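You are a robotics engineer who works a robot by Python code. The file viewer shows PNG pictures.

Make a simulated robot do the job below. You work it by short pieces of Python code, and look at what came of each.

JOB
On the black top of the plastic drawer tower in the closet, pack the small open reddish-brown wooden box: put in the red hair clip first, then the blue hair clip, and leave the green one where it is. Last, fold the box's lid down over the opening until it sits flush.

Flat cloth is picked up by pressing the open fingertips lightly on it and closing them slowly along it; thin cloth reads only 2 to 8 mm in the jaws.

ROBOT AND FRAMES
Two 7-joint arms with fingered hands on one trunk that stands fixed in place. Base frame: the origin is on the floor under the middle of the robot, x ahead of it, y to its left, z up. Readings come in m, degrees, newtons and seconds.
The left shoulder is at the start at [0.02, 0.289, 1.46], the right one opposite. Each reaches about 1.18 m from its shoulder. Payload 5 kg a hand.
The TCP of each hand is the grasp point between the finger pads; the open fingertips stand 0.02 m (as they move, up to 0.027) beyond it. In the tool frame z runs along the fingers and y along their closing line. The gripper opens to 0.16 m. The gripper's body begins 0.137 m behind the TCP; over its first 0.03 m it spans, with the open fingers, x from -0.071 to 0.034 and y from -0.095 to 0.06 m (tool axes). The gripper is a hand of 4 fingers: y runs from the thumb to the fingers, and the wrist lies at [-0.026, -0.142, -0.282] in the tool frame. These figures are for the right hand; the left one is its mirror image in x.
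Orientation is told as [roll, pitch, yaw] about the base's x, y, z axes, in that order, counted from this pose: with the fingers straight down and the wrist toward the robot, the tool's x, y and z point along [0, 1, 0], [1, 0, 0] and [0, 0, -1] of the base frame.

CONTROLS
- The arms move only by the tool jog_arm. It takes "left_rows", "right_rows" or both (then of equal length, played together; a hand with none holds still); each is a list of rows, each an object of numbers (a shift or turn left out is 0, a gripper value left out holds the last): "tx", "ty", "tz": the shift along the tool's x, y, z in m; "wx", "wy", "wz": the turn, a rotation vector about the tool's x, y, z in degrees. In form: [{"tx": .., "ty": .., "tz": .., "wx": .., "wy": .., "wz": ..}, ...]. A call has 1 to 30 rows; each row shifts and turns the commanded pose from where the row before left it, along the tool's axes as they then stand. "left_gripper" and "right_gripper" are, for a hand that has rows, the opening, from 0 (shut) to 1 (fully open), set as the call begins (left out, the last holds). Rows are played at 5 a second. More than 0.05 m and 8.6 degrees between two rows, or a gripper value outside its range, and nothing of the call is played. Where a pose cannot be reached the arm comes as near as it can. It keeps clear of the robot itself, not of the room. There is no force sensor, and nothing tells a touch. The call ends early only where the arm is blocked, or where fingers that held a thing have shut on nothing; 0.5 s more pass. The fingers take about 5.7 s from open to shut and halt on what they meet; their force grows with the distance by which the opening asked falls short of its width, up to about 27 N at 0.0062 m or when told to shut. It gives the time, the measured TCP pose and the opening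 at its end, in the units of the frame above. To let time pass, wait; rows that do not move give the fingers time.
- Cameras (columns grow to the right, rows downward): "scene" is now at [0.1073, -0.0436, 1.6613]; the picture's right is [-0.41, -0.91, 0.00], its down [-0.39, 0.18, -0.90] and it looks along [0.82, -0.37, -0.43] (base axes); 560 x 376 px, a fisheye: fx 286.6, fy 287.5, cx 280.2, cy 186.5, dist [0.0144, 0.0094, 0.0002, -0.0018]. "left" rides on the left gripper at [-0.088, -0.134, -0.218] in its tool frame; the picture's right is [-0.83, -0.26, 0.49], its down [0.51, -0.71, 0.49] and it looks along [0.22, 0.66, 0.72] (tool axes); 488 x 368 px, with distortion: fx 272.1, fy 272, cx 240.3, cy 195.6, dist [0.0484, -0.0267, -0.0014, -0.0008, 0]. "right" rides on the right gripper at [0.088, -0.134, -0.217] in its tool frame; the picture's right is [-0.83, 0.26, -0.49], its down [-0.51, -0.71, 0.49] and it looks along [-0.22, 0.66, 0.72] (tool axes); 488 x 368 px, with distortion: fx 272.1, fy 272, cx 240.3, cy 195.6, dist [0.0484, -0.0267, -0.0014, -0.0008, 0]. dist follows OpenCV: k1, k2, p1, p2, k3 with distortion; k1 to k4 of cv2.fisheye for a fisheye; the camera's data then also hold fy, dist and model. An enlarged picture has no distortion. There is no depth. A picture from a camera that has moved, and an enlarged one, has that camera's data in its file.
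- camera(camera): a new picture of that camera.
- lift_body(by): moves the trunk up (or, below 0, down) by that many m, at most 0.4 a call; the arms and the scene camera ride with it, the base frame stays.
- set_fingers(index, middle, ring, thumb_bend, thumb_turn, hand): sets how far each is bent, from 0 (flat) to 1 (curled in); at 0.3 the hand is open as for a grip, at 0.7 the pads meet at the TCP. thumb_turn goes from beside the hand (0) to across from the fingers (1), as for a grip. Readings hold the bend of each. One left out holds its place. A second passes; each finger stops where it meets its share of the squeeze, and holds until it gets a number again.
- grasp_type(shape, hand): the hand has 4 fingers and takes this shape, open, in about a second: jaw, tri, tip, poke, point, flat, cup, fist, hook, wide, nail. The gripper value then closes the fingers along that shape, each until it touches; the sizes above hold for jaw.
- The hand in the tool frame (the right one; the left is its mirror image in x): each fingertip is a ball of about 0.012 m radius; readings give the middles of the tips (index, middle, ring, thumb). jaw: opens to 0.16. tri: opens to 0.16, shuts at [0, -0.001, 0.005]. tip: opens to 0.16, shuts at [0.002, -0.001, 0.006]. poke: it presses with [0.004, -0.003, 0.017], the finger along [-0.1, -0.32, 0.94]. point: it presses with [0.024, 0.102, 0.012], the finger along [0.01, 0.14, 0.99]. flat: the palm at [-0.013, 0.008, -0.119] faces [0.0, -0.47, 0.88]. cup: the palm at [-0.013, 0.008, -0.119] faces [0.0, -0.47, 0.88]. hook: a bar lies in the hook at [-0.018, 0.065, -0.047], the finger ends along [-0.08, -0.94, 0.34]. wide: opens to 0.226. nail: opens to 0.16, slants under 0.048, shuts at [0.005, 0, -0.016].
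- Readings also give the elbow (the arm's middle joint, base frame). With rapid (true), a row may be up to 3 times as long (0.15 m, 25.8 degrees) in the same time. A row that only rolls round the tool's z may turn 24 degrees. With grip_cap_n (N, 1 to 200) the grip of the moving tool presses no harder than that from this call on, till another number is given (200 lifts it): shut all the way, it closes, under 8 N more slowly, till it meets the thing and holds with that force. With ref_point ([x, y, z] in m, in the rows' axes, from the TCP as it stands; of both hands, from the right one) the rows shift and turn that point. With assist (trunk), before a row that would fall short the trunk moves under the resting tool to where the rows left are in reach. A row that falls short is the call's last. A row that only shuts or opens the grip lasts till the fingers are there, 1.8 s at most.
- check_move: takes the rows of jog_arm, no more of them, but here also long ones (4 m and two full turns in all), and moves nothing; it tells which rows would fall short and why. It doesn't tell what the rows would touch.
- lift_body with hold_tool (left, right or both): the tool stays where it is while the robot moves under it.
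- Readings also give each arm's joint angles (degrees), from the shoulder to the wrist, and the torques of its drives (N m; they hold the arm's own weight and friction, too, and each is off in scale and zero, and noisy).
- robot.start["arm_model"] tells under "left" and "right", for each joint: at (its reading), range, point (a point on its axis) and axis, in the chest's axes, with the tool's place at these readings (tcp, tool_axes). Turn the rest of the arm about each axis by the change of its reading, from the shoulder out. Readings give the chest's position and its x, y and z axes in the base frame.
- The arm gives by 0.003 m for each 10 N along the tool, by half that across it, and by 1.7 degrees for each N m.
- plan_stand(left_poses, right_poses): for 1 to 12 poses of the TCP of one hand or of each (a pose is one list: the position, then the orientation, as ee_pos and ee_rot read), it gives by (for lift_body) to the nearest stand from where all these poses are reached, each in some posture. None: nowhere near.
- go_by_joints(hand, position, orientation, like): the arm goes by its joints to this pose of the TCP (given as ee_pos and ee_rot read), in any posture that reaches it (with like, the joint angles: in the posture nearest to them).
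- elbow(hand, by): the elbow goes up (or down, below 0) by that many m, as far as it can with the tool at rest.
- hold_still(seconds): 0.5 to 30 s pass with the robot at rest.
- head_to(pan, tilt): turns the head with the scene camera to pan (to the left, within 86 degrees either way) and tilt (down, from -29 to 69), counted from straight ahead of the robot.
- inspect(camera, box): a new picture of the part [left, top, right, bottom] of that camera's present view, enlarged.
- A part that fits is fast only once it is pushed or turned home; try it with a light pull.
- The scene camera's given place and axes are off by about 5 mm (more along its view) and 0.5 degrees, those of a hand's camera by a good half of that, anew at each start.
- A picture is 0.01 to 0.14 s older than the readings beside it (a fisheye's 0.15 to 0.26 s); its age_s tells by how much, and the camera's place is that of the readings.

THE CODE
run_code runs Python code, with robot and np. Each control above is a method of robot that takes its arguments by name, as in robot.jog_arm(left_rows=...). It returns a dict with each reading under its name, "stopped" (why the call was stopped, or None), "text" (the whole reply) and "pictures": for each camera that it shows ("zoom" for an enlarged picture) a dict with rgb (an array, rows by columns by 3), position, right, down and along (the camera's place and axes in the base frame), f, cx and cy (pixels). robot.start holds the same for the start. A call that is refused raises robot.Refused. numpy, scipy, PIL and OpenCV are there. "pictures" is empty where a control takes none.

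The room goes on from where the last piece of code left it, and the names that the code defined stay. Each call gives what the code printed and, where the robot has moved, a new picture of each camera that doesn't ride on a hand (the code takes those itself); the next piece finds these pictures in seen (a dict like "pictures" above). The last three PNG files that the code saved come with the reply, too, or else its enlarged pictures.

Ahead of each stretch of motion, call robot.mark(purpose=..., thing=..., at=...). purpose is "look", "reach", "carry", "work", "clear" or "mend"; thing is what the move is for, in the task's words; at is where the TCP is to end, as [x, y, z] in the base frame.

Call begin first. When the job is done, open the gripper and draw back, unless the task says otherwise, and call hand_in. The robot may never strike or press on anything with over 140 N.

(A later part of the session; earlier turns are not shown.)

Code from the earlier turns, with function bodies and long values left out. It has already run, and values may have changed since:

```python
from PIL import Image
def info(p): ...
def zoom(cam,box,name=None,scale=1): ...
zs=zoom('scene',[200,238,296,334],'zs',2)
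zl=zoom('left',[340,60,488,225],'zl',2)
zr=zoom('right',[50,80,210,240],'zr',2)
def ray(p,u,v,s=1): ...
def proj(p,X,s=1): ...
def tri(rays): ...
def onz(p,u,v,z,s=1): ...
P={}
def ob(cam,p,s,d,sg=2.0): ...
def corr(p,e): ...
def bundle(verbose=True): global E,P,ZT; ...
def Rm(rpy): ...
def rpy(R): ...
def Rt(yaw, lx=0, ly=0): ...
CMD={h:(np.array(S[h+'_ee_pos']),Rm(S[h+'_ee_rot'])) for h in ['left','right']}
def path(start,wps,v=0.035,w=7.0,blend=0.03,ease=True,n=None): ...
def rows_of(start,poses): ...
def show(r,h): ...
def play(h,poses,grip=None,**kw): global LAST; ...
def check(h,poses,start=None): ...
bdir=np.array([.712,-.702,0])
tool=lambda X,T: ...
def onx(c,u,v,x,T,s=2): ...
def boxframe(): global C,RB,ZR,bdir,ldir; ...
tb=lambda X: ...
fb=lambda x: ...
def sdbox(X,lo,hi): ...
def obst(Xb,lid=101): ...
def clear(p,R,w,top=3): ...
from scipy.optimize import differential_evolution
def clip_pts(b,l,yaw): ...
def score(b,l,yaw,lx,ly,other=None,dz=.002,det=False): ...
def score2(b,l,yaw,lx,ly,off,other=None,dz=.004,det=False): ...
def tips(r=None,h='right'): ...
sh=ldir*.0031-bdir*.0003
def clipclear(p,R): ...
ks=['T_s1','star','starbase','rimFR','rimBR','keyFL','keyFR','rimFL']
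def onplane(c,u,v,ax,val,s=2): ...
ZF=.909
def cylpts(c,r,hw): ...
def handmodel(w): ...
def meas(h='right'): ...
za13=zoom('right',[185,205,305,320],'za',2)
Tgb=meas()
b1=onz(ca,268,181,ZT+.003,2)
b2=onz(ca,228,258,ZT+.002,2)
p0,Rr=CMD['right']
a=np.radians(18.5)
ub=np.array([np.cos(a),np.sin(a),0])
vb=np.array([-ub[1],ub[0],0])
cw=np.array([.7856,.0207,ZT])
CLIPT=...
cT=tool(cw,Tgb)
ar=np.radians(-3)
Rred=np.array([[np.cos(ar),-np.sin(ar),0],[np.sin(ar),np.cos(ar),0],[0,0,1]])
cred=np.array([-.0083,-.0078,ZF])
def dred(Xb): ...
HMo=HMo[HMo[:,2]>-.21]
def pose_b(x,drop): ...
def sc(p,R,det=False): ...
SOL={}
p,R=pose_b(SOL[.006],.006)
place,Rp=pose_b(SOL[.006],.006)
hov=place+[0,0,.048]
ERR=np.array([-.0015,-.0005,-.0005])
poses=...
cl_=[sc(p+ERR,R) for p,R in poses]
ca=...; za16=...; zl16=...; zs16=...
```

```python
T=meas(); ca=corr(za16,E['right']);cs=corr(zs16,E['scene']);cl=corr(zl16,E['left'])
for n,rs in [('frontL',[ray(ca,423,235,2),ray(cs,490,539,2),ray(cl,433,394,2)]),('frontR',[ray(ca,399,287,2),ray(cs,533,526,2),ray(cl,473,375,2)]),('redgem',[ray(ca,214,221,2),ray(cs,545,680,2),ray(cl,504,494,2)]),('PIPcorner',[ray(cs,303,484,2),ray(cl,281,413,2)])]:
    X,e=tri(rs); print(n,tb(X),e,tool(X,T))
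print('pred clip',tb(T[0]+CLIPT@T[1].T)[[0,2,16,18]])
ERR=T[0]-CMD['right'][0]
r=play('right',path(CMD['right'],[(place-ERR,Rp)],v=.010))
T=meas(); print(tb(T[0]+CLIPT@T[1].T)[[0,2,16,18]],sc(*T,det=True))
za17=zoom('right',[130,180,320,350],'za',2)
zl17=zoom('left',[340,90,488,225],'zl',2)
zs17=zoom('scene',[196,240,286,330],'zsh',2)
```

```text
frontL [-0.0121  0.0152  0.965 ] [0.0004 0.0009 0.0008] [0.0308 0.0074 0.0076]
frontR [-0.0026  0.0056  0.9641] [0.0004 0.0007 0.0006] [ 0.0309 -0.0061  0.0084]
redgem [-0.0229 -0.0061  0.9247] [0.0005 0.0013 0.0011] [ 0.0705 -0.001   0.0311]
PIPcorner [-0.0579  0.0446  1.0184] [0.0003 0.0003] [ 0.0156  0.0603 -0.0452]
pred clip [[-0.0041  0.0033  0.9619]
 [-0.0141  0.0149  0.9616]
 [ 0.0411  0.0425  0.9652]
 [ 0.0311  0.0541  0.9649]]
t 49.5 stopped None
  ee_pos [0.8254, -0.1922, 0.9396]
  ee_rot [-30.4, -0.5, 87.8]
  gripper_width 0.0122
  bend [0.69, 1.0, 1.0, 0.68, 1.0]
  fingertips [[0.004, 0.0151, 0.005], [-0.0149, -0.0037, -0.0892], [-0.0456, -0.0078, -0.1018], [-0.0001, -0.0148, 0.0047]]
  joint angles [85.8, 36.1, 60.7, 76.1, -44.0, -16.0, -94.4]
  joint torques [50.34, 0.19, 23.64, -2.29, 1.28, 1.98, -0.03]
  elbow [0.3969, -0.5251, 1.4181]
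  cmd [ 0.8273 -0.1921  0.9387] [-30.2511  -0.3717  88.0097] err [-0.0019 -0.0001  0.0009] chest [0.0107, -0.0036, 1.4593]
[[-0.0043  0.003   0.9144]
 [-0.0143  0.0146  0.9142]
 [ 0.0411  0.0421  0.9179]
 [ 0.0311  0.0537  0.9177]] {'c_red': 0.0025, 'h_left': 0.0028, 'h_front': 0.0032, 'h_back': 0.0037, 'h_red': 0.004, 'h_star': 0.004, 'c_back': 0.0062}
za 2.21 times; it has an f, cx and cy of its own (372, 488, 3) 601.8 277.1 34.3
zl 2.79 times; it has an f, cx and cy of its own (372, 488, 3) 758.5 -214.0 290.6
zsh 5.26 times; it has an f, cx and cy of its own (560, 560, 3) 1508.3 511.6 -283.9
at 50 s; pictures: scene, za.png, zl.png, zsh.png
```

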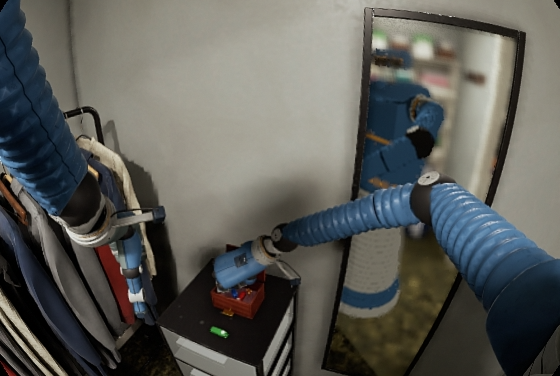

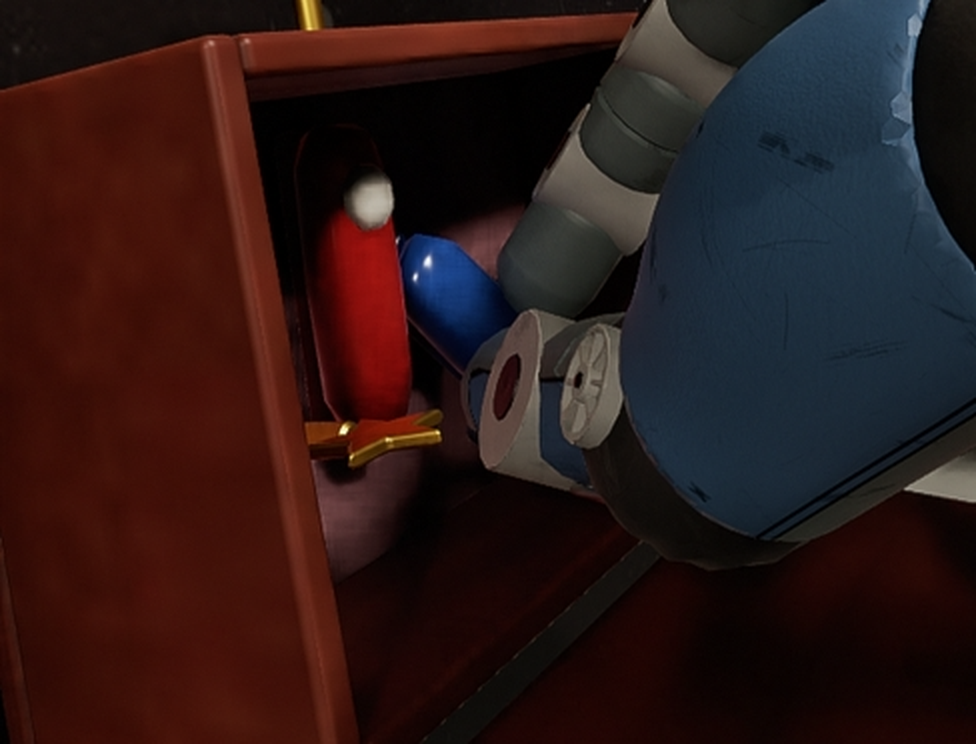

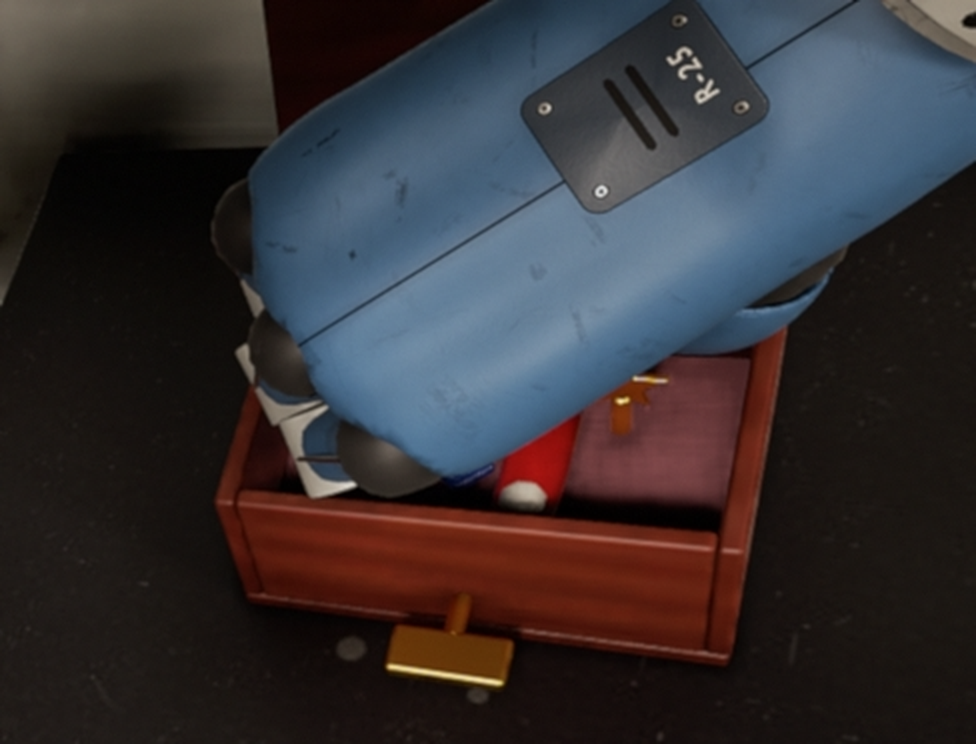

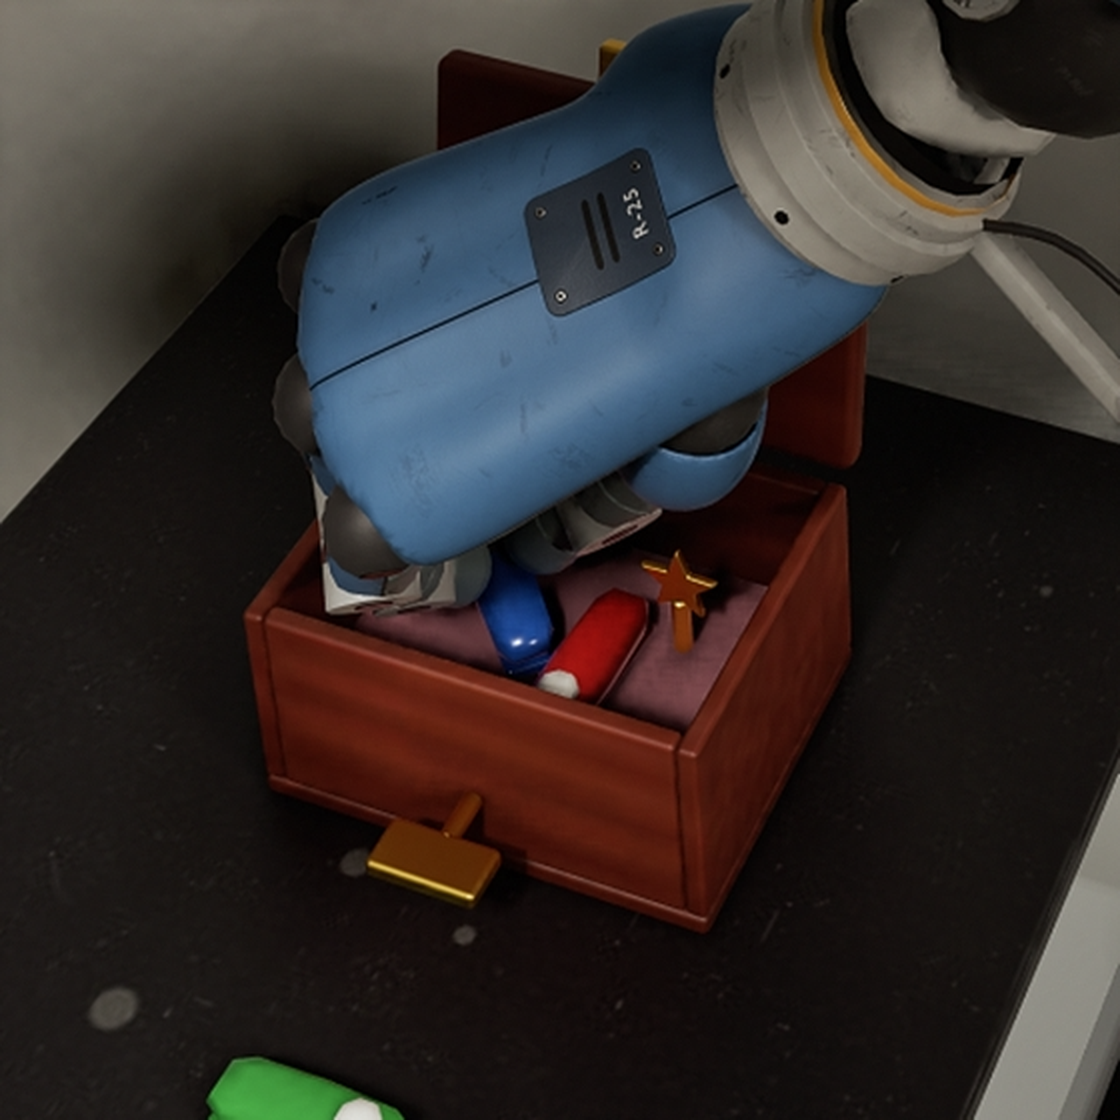

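```python
up=CMD['right'][0]+[-.004,0,.062]
robot.mark(purpose='clear',thing='blue hair clip',at=(up+ERR).tolist())
poses=[CMD['right']]*3+path(CMD['right'],[(up,Rp)],v=.016)
r=play('right',poses,grip=0.135)
za18=zoom('right',[130,180,320,350],'za',2)
zl18=zoom('left',[340,90,488,225],'zl',2)
zs18=zoom('scene',[196,240,286,330],'zsh',2)
```

```text
t 52.4 stopped None
  ee_pos [0.822, -0.192, 1.0012]
  ee_rot [-30.4, -0.6, 87.9]
  gripper_width 0.021
  bend [0.63, 0.93, 0.95, 0.65, 1.0]
  fingertips [[0.0029, 0.0228, 0.0074], [-0.0164, -0.0066, -0.0749], [-0.0443, -0.0115, -0.0871], [0.0002, -0.0236, 0.0048]]
  joint angles [94.1, 37.4, 56.0, 81.5, -44.3, -16.3, -89.1]
  joint torques [50.97, -1.35, 23.84, -4.46, 1.46, 2.42, 0.08]
  elbow [0.3914, -0.5368, 1.4693]
  cmd [ 0.8233 -0.1921  1.0007] [-30.2511  -0.3717  88.0097] err [-0.0013  0.0001  0.0005] chest [0.0108, -0.0037, 1.4593]
za 2.21 times; it has an f, cx and cy of its own (372, 488, 3) 601.8 277.1 34.3
zl 2.79 times; it has an f, cx and cy of its own (372, 488, 3) 758.5 -214.0 290.6
zsh 5.26 times; it has an f, cx and cy of its own (560, 560, 3) 1508.3 511.6 -283.9
at 52 s; pictures: scene, za.png, zl.png, zsh.png
```

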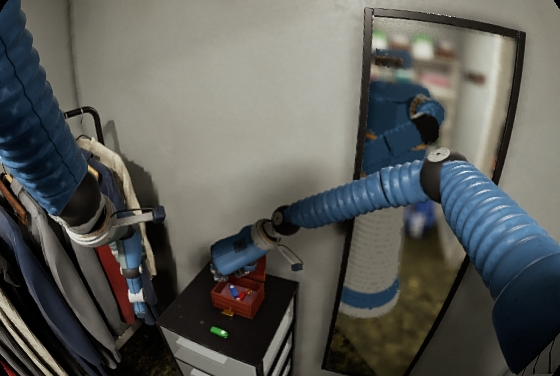

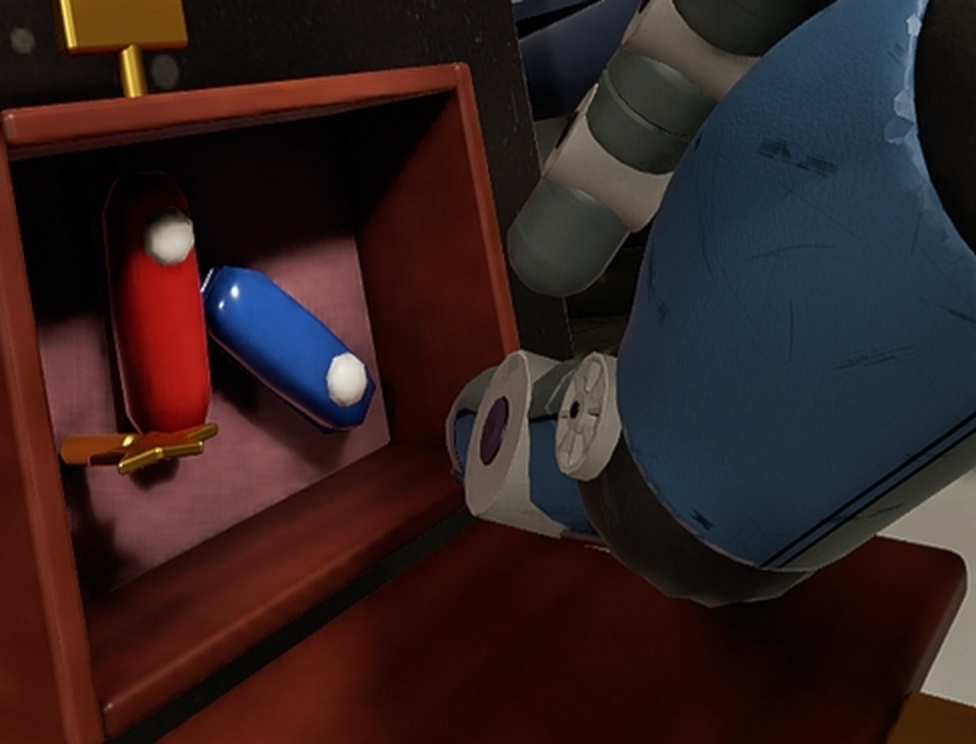

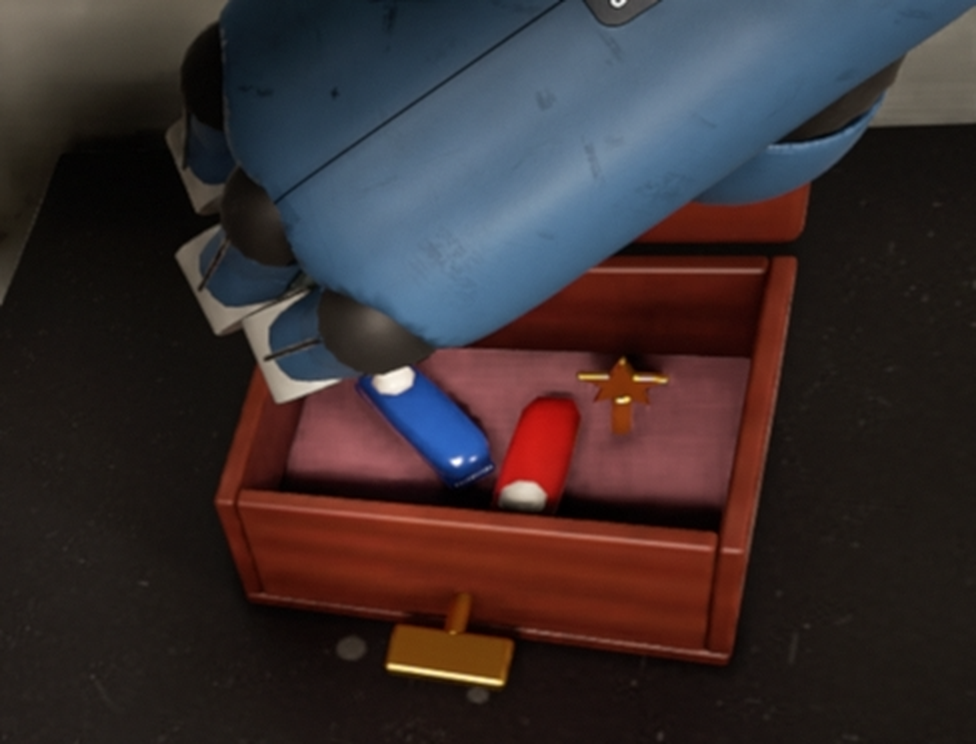

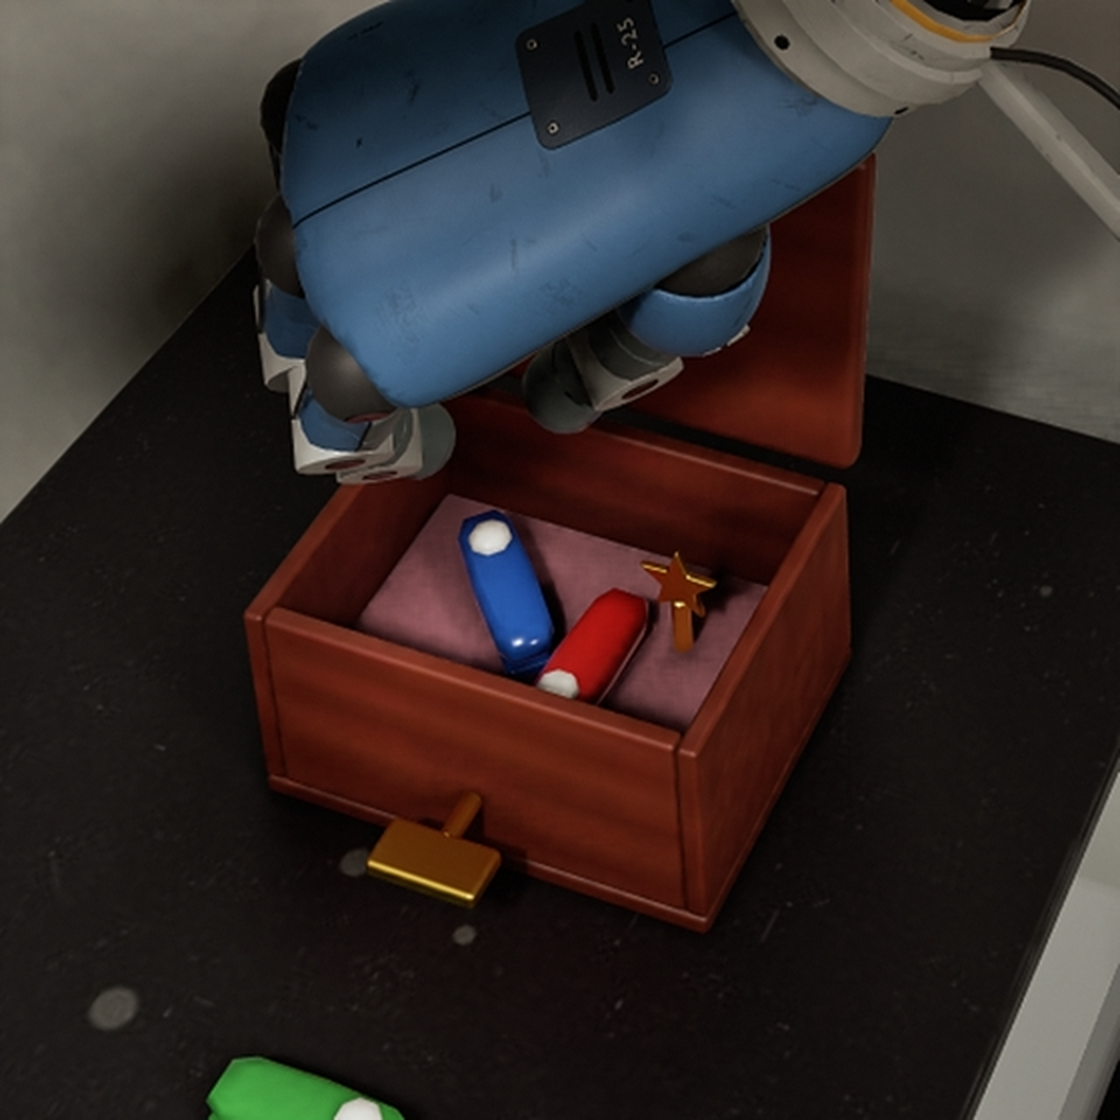

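```python
cs0=corr(zs,E['scene'])
tab=[tb(tri([ray(cs0,*a,2),ray(corr(zl,E['left']),*b,2),ray(corr(zr,E['right']),*c,2)])[0]+sh) for a,b,c in [((532,68),(566,60),(679,110)),((626,87),(683,46),(705,177)),((530,108),(566,101),(661,133)),((624,131),(681,91),(688,198))]]
print('tab',np.array(tab),'lid',tb(P['lidTL']),tb(P['lidTR']))
print('lid bottom',[tb(tri([ray(cs0,*a,2),ray(corr(zl,E['left']),*b,2),ray(corr(zr,E['right']),*c,2)])[0]+sh) for a,b,c in [((378,355),(426,334),(516,203)),((763,464),(845,336),(612,461))]])
cr=corr(zr,E['right'])
print('tab side',[onplane(cr,u,v,1,-.018-.0031) for u,v in [(705,177),(717,174),(699,198),(688,198)]],'lid side',[onplane(cr,u,v,1,-.0745-.0031) for u,v in [(730,315),(747,314),(629,461),(612,461)]])
HB_,HZ_=.0573,ZR
yawL=np.degrees(np.arctan2(bdir[1],bdir[0]))
def lidpt(th,u,n,l=0):
    a=np.radians(th); return fb([HB_-u*np.cos(a)+n*np.sin(a),l,HZ_+u*np.sin(a)+n*np.cos(a)])
print(tb(lidpt(100,.127,.001)),tb(lidpt(100,.1115,0)))
midL=np.array([0,-.0008,.0055])
def lidpose(th,du=0,dn=0):
    phi=np.interp(th,[0,15,100],[55,52,2]); um=np.interp(th,[0,5,10,15,25,60,100],[.120,.1205,.1195,.117,.116,.116,.113])
    R=Rt(yawL,0,-phi); return lidpt(th,um+du,.003+dn,-.003)-R@midL,R
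for th in (100,80,60,40,25,15,10,5,0):
    p,R=lidpose(th); print(th,p,'thumb',tb(p+R@[0,-.024,.005]),'idx',tb(p+R@[-.011,.022,.006]),'wrist',p+R@[.026,-.142,-.282],'cam',tb(p+R@[-.088,-.134,-.218]))
CMD['left']=meas('left')
preL=lidpose(100,.05)
check('left',[(preL[0]+[-.02,.02,.04],preL[1]),preL]+[lidpose(t) for t in (100,80,60,40,20,0)])
def camof(p,R,h='right'):
    q=dict(right0); s=1 if h=='right' else -1
    q['position']=p+R@[.088*s,-.134,-.217]; q['right']=R@np.array([-.83,.26*s,-.49*s]); q['down']=R@np.array([-.51*s,-.71,.49]); q['along']=R@np.array([-.22*s,.66,.72]); return q
for pp,RR in [([.64,-.38,1.08],Rt(40,15,0)),([.63,-.39,1.06],Rt(30,10,0)),([.64,-.39,1.05],Rt(40,10,-10)),([.64,-.38,1.06],Rt(50,10,0))]:
    pp=np.array(pp); c=camof(pp,RR); print(pp,'cam',tb(c['position']),'wrist',tb(pp+RR@[-.026,-.142,-.282]),'side',tb(pp+RR@[-.08,0,-.12]),proj(c,[P['rimFR'],P['rimBR'],P['rimFL'],lidpt(100,.12,0),lidpt(50,.12,0)]).round().tolist())
```

```text
tab [[ 0.0825  0.0183  1.0796]
 [ 0.0813 -0.0173  1.0811]
 [ 0.0788  0.0183  1.0654]
 [ 0.078  -0.0171  1.0662]] lid [0.0773 0.073  1.0648] [ 0.0812 -0.0732  1.0624]
lid bottom [array([0.0586, 0.0751, 0.9568]), array([ 0.0579, -0.0734,  0.9585])]
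tab side [array([ 0.081 , -0.0211,  1.0804]), array([ 0.0855, -0.0211,  1.0824]), array([ 0.0826, -0.0211,  1.0682]), array([ 0.0778, -0.0211,  1.068 ])] lid side [array([ 0.0765, -0.0776,  1.0653]), array([ 0.0838, -0.0776,  1.0656]), array([ 0.0658, -0.0776,  0.9598]), array([ 0.0574, -0.0776,  0.9614])]
[0.0803 0.     1.0796] [0.0767 0.     1.0645]
100 [ 0.8556 -0.2621  1.071 ] thumb [ 0.0567 -0.003   1.0651] idx [ 0.1027 -0.014   1.0657] wrist [ 0.767  -0.1362  1.3478] cam [-0.061  -0.091   1.2841]
80 [ 0.827  -0.2333  1.0735] thumb [ 0.0177 -0.003   1.0629] idx [ 0.0626 -0.014   1.0729] wrist [ 0.7008 -0.0696  1.3136] cam [-0.1422 -0.091   1.2533]
60 [ 0.799  -0.2052  1.0619] thumb [-0.0193 -0.003   1.0471] idx [ 0.0227 -0.014   1.066 ] wrist [ 0.6414 -0.0099  1.2552] cam [-0.2146 -0.091   1.2009]
40 [ 0.7761 -0.1822  1.0364] thumb [-0.0484 -0.003   1.0179] idx [-0.0112 -0.014   1.0449] wrist [0.5943 0.0374 1.1747] cam [-0.271  -0.091   1.1286]
25 [ 0.7636 -0.1696  1.0108] thumb [-0.063 -0.003  0.99 ] idx [-0.0304 -0.014   1.0225] wrist [0.5693 0.0626 1.1039] cam [-0.3    -0.091   1.0653]
15 [ 0.7574 -0.1634  0.9919] thumb [-0.0696 -0.003   0.9699] idx [-0.0405 -0.014   1.0055] wrist [0.5575 0.0745 1.0536] cam [-0.3131 -0.091   1.0205]
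10 [ 0.7539 -0.1599  0.9823] thumb [-0.0742 -0.003   0.9601] idx [-0.0457 -0.014   0.9963] wrist [0.5532 0.0787 1.0386] cam [-0.3185 -0.091   1.0065]
5 [ 0.752 -0.158  0.972] thumb [-0.0765 -0.003   0.9497] idx [-0.0487 -0.014   0.9863] wrist [0.5507 0.0813 1.0229] cam [-0.3216 -0.091   0.9918]
0 [ 0.7518 -0.1578  0.9615] thumb [-0.0764 -0.003   0.9389] idx [-0.0492 -0.014   0.9761] wrist [0.5499 0.0821 1.0069] cam [-0.3222 -0.091   0.9767]
left hand would fall short: row 2 (row 2: joint 2 at its end (1 is at the shoulder); short by 0.008 m and 0.0 degrees; another posture of the arm reaches the last pose; with assist the robot looks for a place from which the rows are in reach)
left fingertips at the last pose, as now bent (base frame): [[0.782, -0.204, 1.034], [0.804, -0.184, 1.035], [0.822, -0.16, 1.039], [0.715, -0.12, 0.884]]
[ 0.64 -0.38  1.08] cam [-0.14   -0.3606  1.2668] wrist [-0.0477 -0.3764  1.3591] side [ 0.058  -0.2429  1.2166] [[176.0, 155.0], [228.0, 194.0], [204.0, 101.0], [296.0, 143.0], [243.0, 110.0]]
[ 0.63 -0.39  1.06] cam [-0.1425 -0.3508  1.2584] wrist [-0.047  -0.3844  1.3422] side [ 0.068  -0.268   1.1921] [[169.0, 143.0], [228.0, 174.0], [186.0, 81.0], [290.0, 109.0], [230.0, 83.0]]
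[ 0.64 -0.39  1.05] cam [-0.1146 -0.405   1.2223] wrist [-0.0152 -0.4326  1.3037] side [ 0.0754 -0.2717  1.1803] [[177.0, 163.0], [230.0, 201.0], [198.0, 119.0], [292.0, 144.0], [239.0, 116.0]]
[ 0.64 -0.38  1.06] cam [-0.0998 -0.3836  1.2584] wrist [ 0.0014 -0.3825  1.3422] side [ 0.0697 -0.2338  1.1921] [[204.0, 162.0], [252.0, 205.0], [235.0, 118.0], [324.0, 157.0], [271.0, 122.0]]
at 52 s; pictures: scene
```

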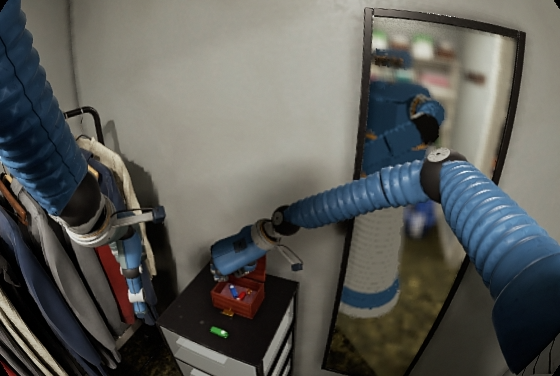

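```python
def lidpose(th,du=0,dn=0,phi0=18):
    phi=np.interp(th,[0,15,80,100],[55,52,phi0+2,phi0]); um=np.interp(th,[0,5,10,15,25,60,80,100],[.120,.1205,.1195,.117,.116,.116,.114,.108])
    R=Rt(yawL,0,-phi); return lidpt(th,um+du,.003+dn,-.003)-R@midL,R
for phi0 in (12,18,25):
    preL=lidpose(100,.055,phi0=phi0); print(phi0,preL[0])
    check('left',path(CMD['left'],[(preL[0]+[-.02,.02,.035],preL[1]),preL],n=16)+[lidpose(t,phi0=phi0) for t in (100,90,80,70,60,50,40,30,20,10,0)])
```

```text
12 [ 0.8611 -0.2676  1.1202]
every row is in reach
left fingertips at the last pose, as now bent (base frame): [[0.782, -0.204, 1.035], [0.804, -0.184, 1.035], [0.821, -0.16, 1.039], [0.715, -0.12, 0.885]]
18 [ 0.8607 -0.2672  1.1201]
every row is in reach
left fingertips at the last pose, as now bent (base frame): [[0.782, -0.204, 1.035], [0.804, -0.184, 1.035], [0.822, -0.16, 1.039], [0.715, -0.12, 0.885]]
25 [ 0.8602 -0.2667  1.12  ]
every row is in reach
left fingertips at the last pose, as now bent (base frame): [[0.782, -0.204, 1.035], [0.804, -0.184, 1.035], [0.822, -0.16, 1.039], [0.715, -0.12, 0.885]]
at 52 s; pictures: scene
```

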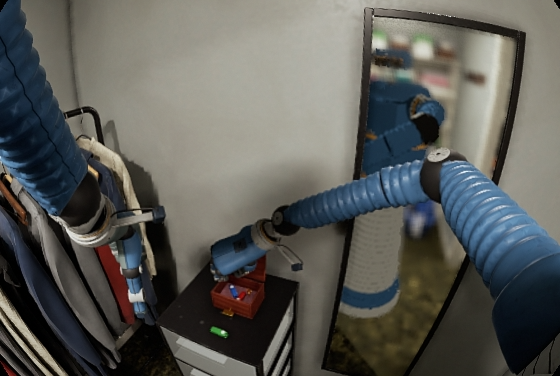

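```python
import functools
_lp=lidpose
lidpose=functools.partial(_lp,phi0=14)
preL=lidpose(100,.056)
park=(np.array([.61,-.41,1.10]),Rt(20,5,0))
pr=path(CMD['right'],[(np.array([.74,-.21,1.035]),Rt(72,27,0)),park],n=16,blend=.05); pr+= [park]*9
pl=path(CMD['left'],[(preL[0]+[-.035,.035,.045],preL[1]),preL],n=25,blend=.04)
wr=[min(.16,.021+.028*.2*(i+1)) for i in range(25)]
print([clear(p,R,w,1)[0][0] for (p,R),w in zip(pr,wr)])
def allpts(p,R,w,h):
    A=np.concatenate([v[:30:2] for v in handmodel(w).values()]+[[[.088,-.134,-.217,.025],[-.048,w/2+.013,0,.012]]]).copy()
    if h=='left': A[:,0]*=-1
    return p+A[:,:3]@R.T,A[:,3]
dd=[];dl=[]
for i in range(25):
    a,ra=allpts(*pr[i],wr[i],'right'); b,rb=allpts(*pl[i],max(.024,.16-.028*.2*i),'left')
    dd.append((np.linalg.norm(a[:,None]-b[None],axis=2)-ra[:,None]-rb[None]).min()); dl.append(min((obst(tb(b))['lid']-rb).min(),.2-(tb(b)[:,0]+rb).max()))
print(np.array(dd),np.array(dl))
c=robot.check_move(left_rows=rows_of(CMD['left'],pl),right_rows=rows_of(CMD['right'],pr)); print(c['text'])
if 'every row is in reach' in c['text'] and min(dd)>.04 and min(dl)>.008 and min(clear(p,R,w,1)[0][0] for (p,R),w in zip(pr,wr))>.008:
    robot.mark(purpose='reach',thing="the box's lid",at=lidpose(100)[0].tolist())
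    r=LAST=robot.jog_arm(left_rows=rows_of(CMD['left'],pl),right_rows=rows_of(CMD['right'],pr),left_gripper=.15,right_gripper=1.0,grip_cap_n=10)
    CMD['left']=pl[-1]; CMD['right']=pr[-1]; show(r,'left'); show(r,'right')
    print(tb(tips(h='left')))
    zl19=zoom('left',[170,180,350,340],'zl',2)
    p=robot.camera(camera='right')['pictures']['right']; Image.fromarray(p['rgb']).resize((976,736),Image.LANCZOS).save('right.png')
    zs19=zoom('scene',[196,205,306,325],'zsh',2)
```

```text
[0.025, 0.0308, 0.0422, 0.0514, 0.0607, 0.0695, 0.0775, 0.0849, 0.0875, 0.086, 0.0886, 0.0993, 0.1154, 0.1278, 0.1335, 0.1341, 0.1318, 0.1296, 0.1273, 0.1251, 0.1228, 0.1206, 0.1184, 0.1161, 0.1143]
[0.1989 0.1905 0.1772 0.1634 0.1542 0.1499 0.1519 0.1555 0.1613 0.1693 0.1791 0.1903 0.2016 0.2073 0.2063 0.1992 0.1898 0.1829 0.1775 0.1724 0.1698 0.1634
 0.1561 0.1518 0.1504] [0.3404 0.3356 0.3269 0.3143 0.298  0.2784 0.2584 0.2391 0.2206 0.2015 0.1823 0.1638 0.1462 0.1296 0.1145 0.1011 0.0896 0.0794 0.0691 0.0593 0.0511 0.0396
 0.0286 0.0216 0.0186]
every row is in reach
left fingertips at the last pose, as now bent (base frame): [[0.914, -0.337, 1.141], [0.936, -0.317, 1.14], [0.956, -0.296, 1.146], [0.796, -0.202, 1.097]]
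right fingertips at the last pose, as now bent (base frame): [[0.628, -0.399, 1.093], [0.604, -0.42, 1.175], [0.609, -0.448, 1.19], [0.585, -0.417, 1.095]]
t 57.7 stopped None
  ee_pos [0.8606, -0.2684, 1.1225]
  ee_rot [0.1, -13.9, -45.4]
  gripper_width 0.0254
  bend [0.64, 0.64, 0.64, 0.63, 1.0]
  fingertips [[-0.0098, 0.0231, 0.0053], [0.0197, 0.0235, 0.0056], [0.0485, 0.0249, -0.0003], [-0.0005, -0.0261, 0.0042]]
  joint angles [108.6, -22.5, 20.1, 50.5, 34.2, -10.3, -54.7]
  joint torques [51.61, 9.09, 5.01, -18.36, 1.15, 2.49, 0.06]
  elbow [0.4205, 0.1105, 1.5595]
  cmd [ 0.8611 -0.2676  1.1212] [ -0.     -14.     -45.1486] err [-0.0005 -0.0008  0.0013] chest [0.0123, -0.0052, 1.4588]
t 57.7 stopped None
  ee_pos [0.6075, -0.4081, 1.1006]
  ee_rot [-5.1, -0.2, 20.1]
  gripper_width 0.1452
  bend [0.3, 0.93, 0.95, 0.33, 0.97]
  fingertips [[0.0003, 0.0906, 0.0037], [-0.0157, -0.0046, -0.0739], [-0.0443, -0.0115, -0.0871], [0.0003, -0.0941, 0.0034]]
  joint angles [144.6, 32.8, -4.3, 122.4, -6.5, 13.7, -45.4]
  joint torques [36.63, -14.66, 11.3, -10.54, -0.29, 2.36, -0.09]
  elbow [0.2658, -0.5338, 1.7458]
  cmd [ 0.61 -0.41  1.1 ] [-5.  0. 20.] err [-0.0025  0.0019  0.0006] chest [0.0123, -0.0052, 1.4588]
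[[ 0.1121 -0.0138  1.1229]
 [ 0.1127  0.0157  1.1227]
 [ 0.1127  0.0445  1.1289]
 [ 0.0641 -0.0043  1.1122]]
zl 2.35 times; it has an f, cx and cy of its own (372, 488, 3) 638.6 198.2 36.4
zsh 4.14 times; it has an f, cx and cy of its own (560, 560, 3) 1187.0 416.1 -77.1
at 59 s; pictures: scene, zl.png, right.png, zsh.png
```

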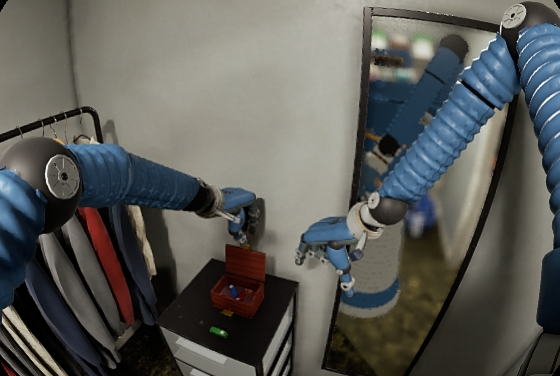

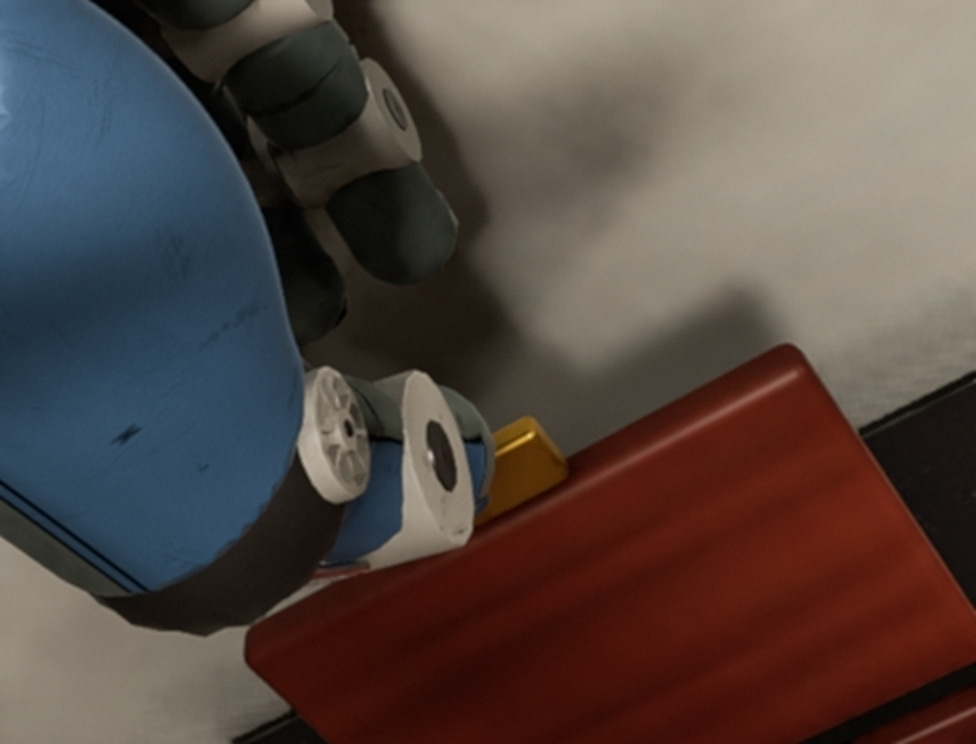

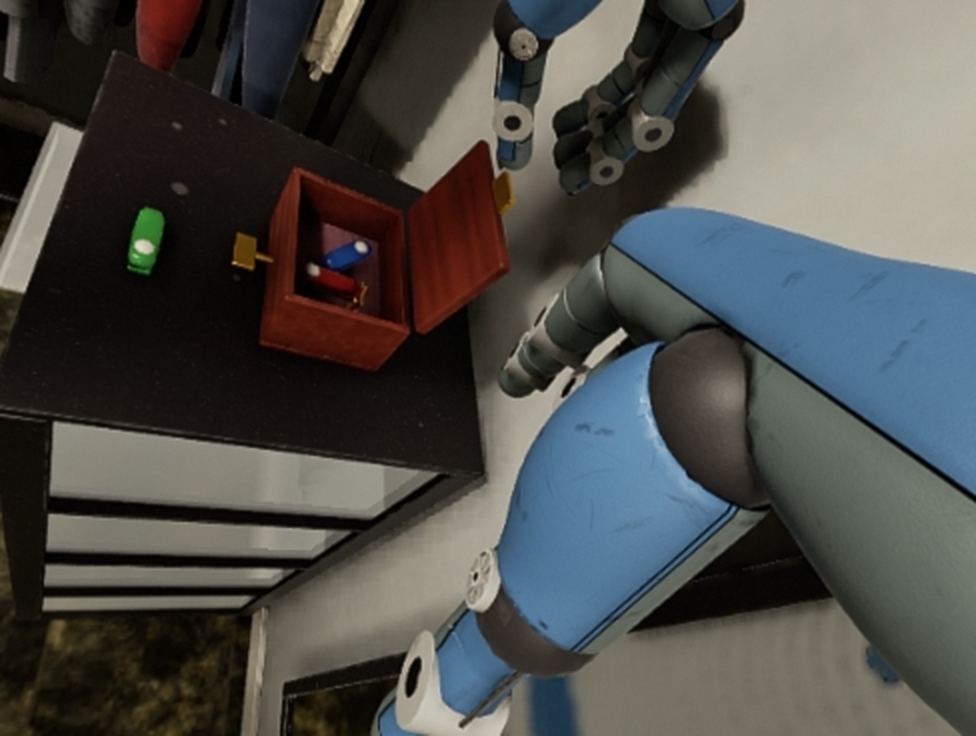

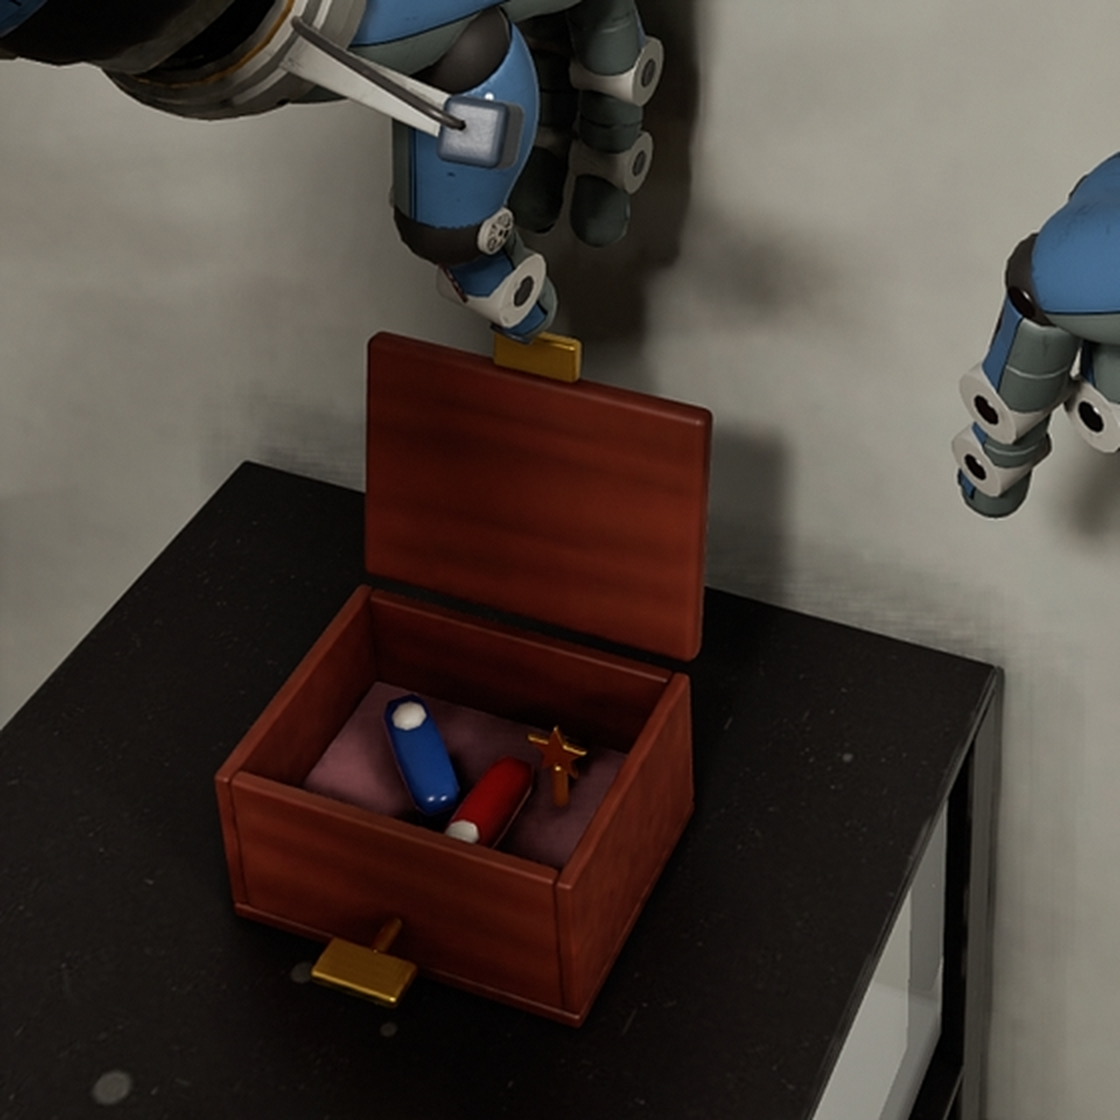

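```python
from PIL import ImageDraw
def sideview(th,box=[110,30,330,190],name='side'):
    p=robot.inspect(camera='right',box=box)['pictures']['zoom']; c=corr(p,E['right'])
    im=Image.fromarray(p['rgb']).resize((976,744),Image.LANCZOS); d=ImageDraw.Draw(im)
    for X,rr in zip(tips(h='left')[[0,3]],(.012,.014)):
        u,v=proj(c,X,2)[0]; q=2*p['f']*rr/((X-c['position'])@c['along']); d.ellipse([u-q,v-q,u+q,v+q],outline='lime')
    for X in [lidpt(th,.127,.001,-.018),lidpt(th,.127,.001,.018),lidpt(th,.1115,0,-.0745),lidpt(th,.1115,0,.0745),P['rimFR'],P['rimBR'],P['rimFL'],P['T_big']]:
        u,v=proj(c,X,2)[0]; d.ellipse([u-2,v-2,u+2,v+2],fill='cyan')
    im.save(name+'.png'); return p
sv=sideview(100)
print(proj(corr(zl19,E['left']),[lidpt(100,.127,.001,-.018),lidpt(100,.1115,0,-.0745),lidpt(100,.1115,0,.0745),tips(h='left')[0]],2))
```

```text
[[554.5861 449.8961]
 [824.4976 377.9526]
 [249.9438 670.6969]
 [409.0423 243.8839]]
at 61 s; pictures: side.png
```

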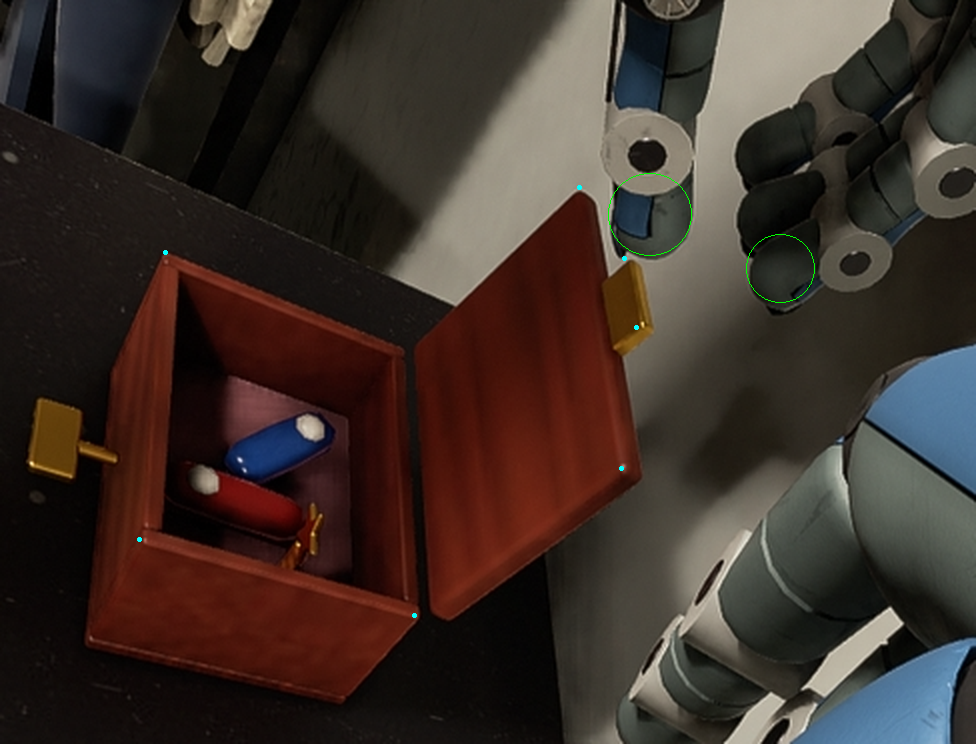

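```python
r=play('left',path(CMD['left'],[lidpose(100,.04,.0015),lidpose(100,0,.0015)],v=.015,blend=.01))
print(tb(tips(h='left')))
sv=sideview(100)
zl20=zoom('left',[170,180,350,340],'zl',2)
```

```text
t 64.4 stopped None
  ee_pos [0.8556, -0.2631, 1.0673]
  ee_rot [0.0, -14.0, -45.2]
  gripper_width 0.0254
  bend [0.64, 0.64, 0.64, 0.63, 1.0]
  fingertips [[-0.0098, 0.0231, 0.0053], [0.0197, 0.0235, 0.0056], [0.0485, 0.0249, -0.0003], [-0.0005, -0.0261, 0.0042]]
  joint angles [103.3, -20.4, 23.7, 50.4, 31.8, -6.1, -58.9]
  joint torques [51.14, 4.72, 7.3, -16.87, 1.03, 2.22, 0.15]
  elbow [0.429, 0.1207, 1.5226]
  cmd [ 0.8552 -0.2617  1.0658] [ -0.     -14.     -45.1486] err [ 0.0004 -0.0014  0.0015] chest [0.0122, -0.0051, 1.4588]
[[ 0.1048 -0.0135  1.0677]
 [ 0.1053  0.016   1.0676]
 [ 0.1053  0.0448  1.0736]
 [ 0.0568 -0.0042  1.0569]]
zl 2.35 times; it has an f, cx and cy of its own (372, 488, 3) 638.6 198.2 36.4
at 65 s; pictures: scene, side.png, zl.png
```

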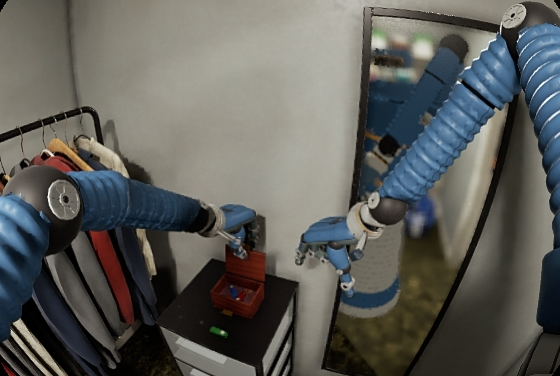

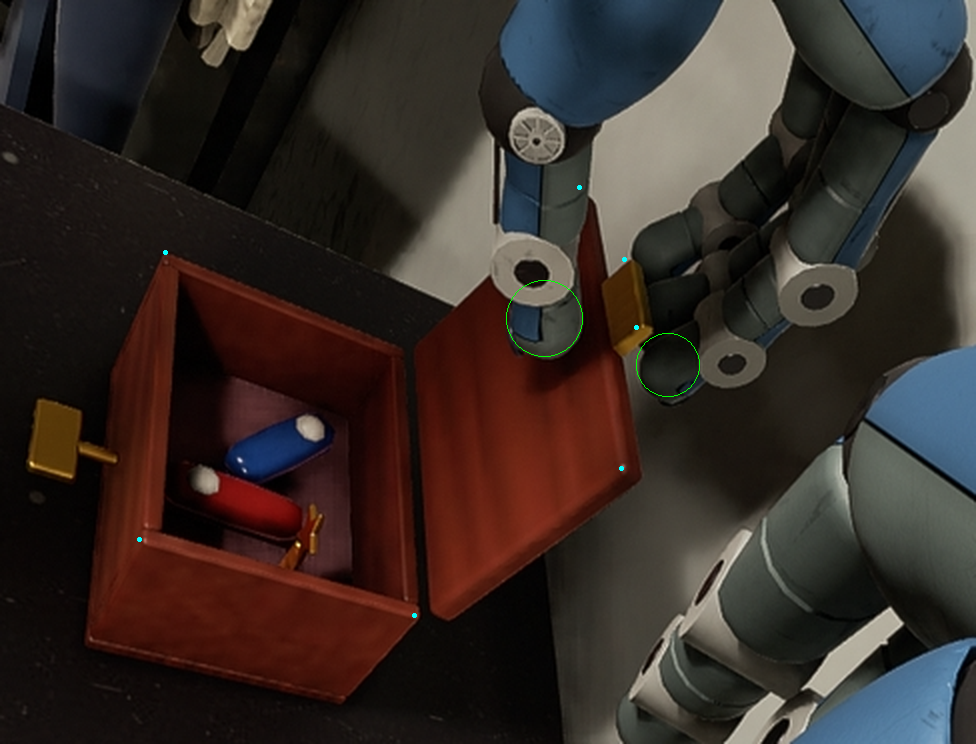

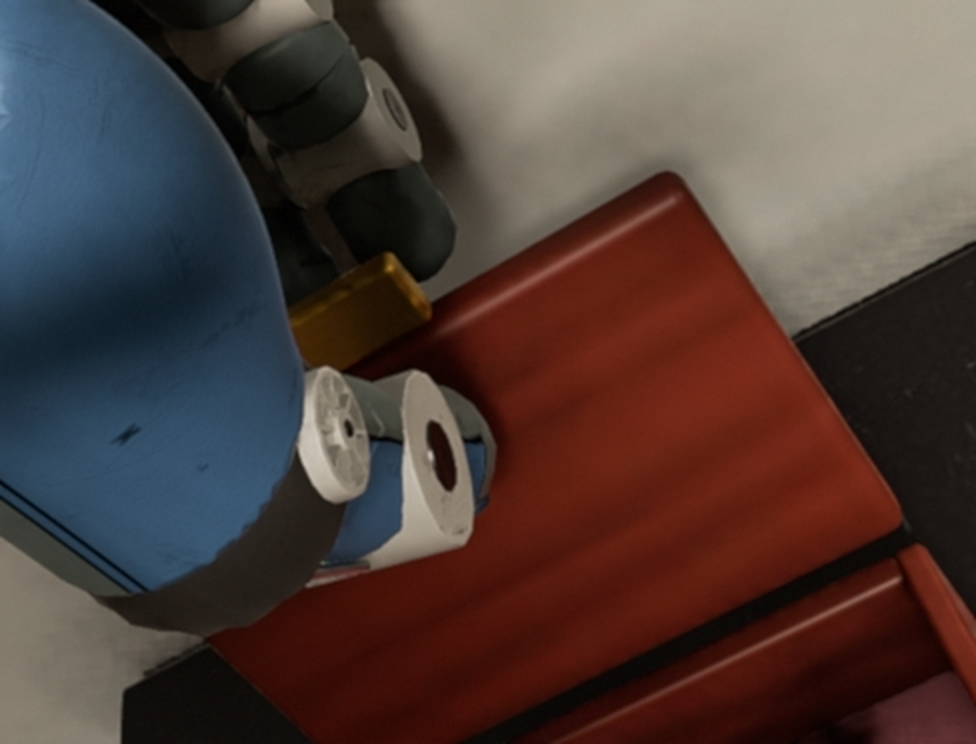

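```python
ERRL=np.array([0,-.001,.001])
robot.mark(purpose='work',thing="the box's lid",at=lidpose(0)[0].tolist())
ths=[98,95,91,86,80,74,68,62,56,50,44,39,35]
r=play('left',[(lidpose(t)[0]-ERRL,lidpose(t)[1]) for t in ths],grip=.13)
print(tb(tips(h='left')))
sv=sideview(35,[80,50,280,200])
zl21=zoom('left',[170,180,350,340],'zl',2)
```

```text
t 69.3 stopped None
  ee_pos [0.7695, -0.1743, 1.0291]
  ee_rot [0.4, -41.2, -45.4]
  gripper_width 0.0212
  bend [0.65, 0.65, 0.65, 0.65, 1.0]
  fingertips [[-0.01, 0.023, 0.0061], [0.0185, 0.0226, 0.0057], [0.048, 0.0228, 0.0001], [0.0001, -0.0238, 0.0044]]
  joint angles [68.7, 20.0, 78.5, 86.2, -32.9, 26.8, -70.3]
  joint torques [45.54, -3.69, 24.09, 10.0, -1.63, 1.8, 0.17]
  elbow [0.4188, 0.4126, 1.3009]
  cmd [ 0.7714 -0.1764  1.0273] [ -0.     -40.9231 -45.1486] err [-0.0019  0.0021  0.0018] chest [0.0107, -0.0046, 1.4615]
[[-0.0212 -0.0122  1.0396]
 [-0.0218  0.0163  1.0398]
 [-0.0253  0.0458  1.0443]
 [-0.0575 -0.0019  1.0101]]
zl 2.35 times; it has an f, cx and cy of its own (372, 488, 3) 638.6 198.2 36.4
at 70 s; pictures: scene, side.png, zl.png
```

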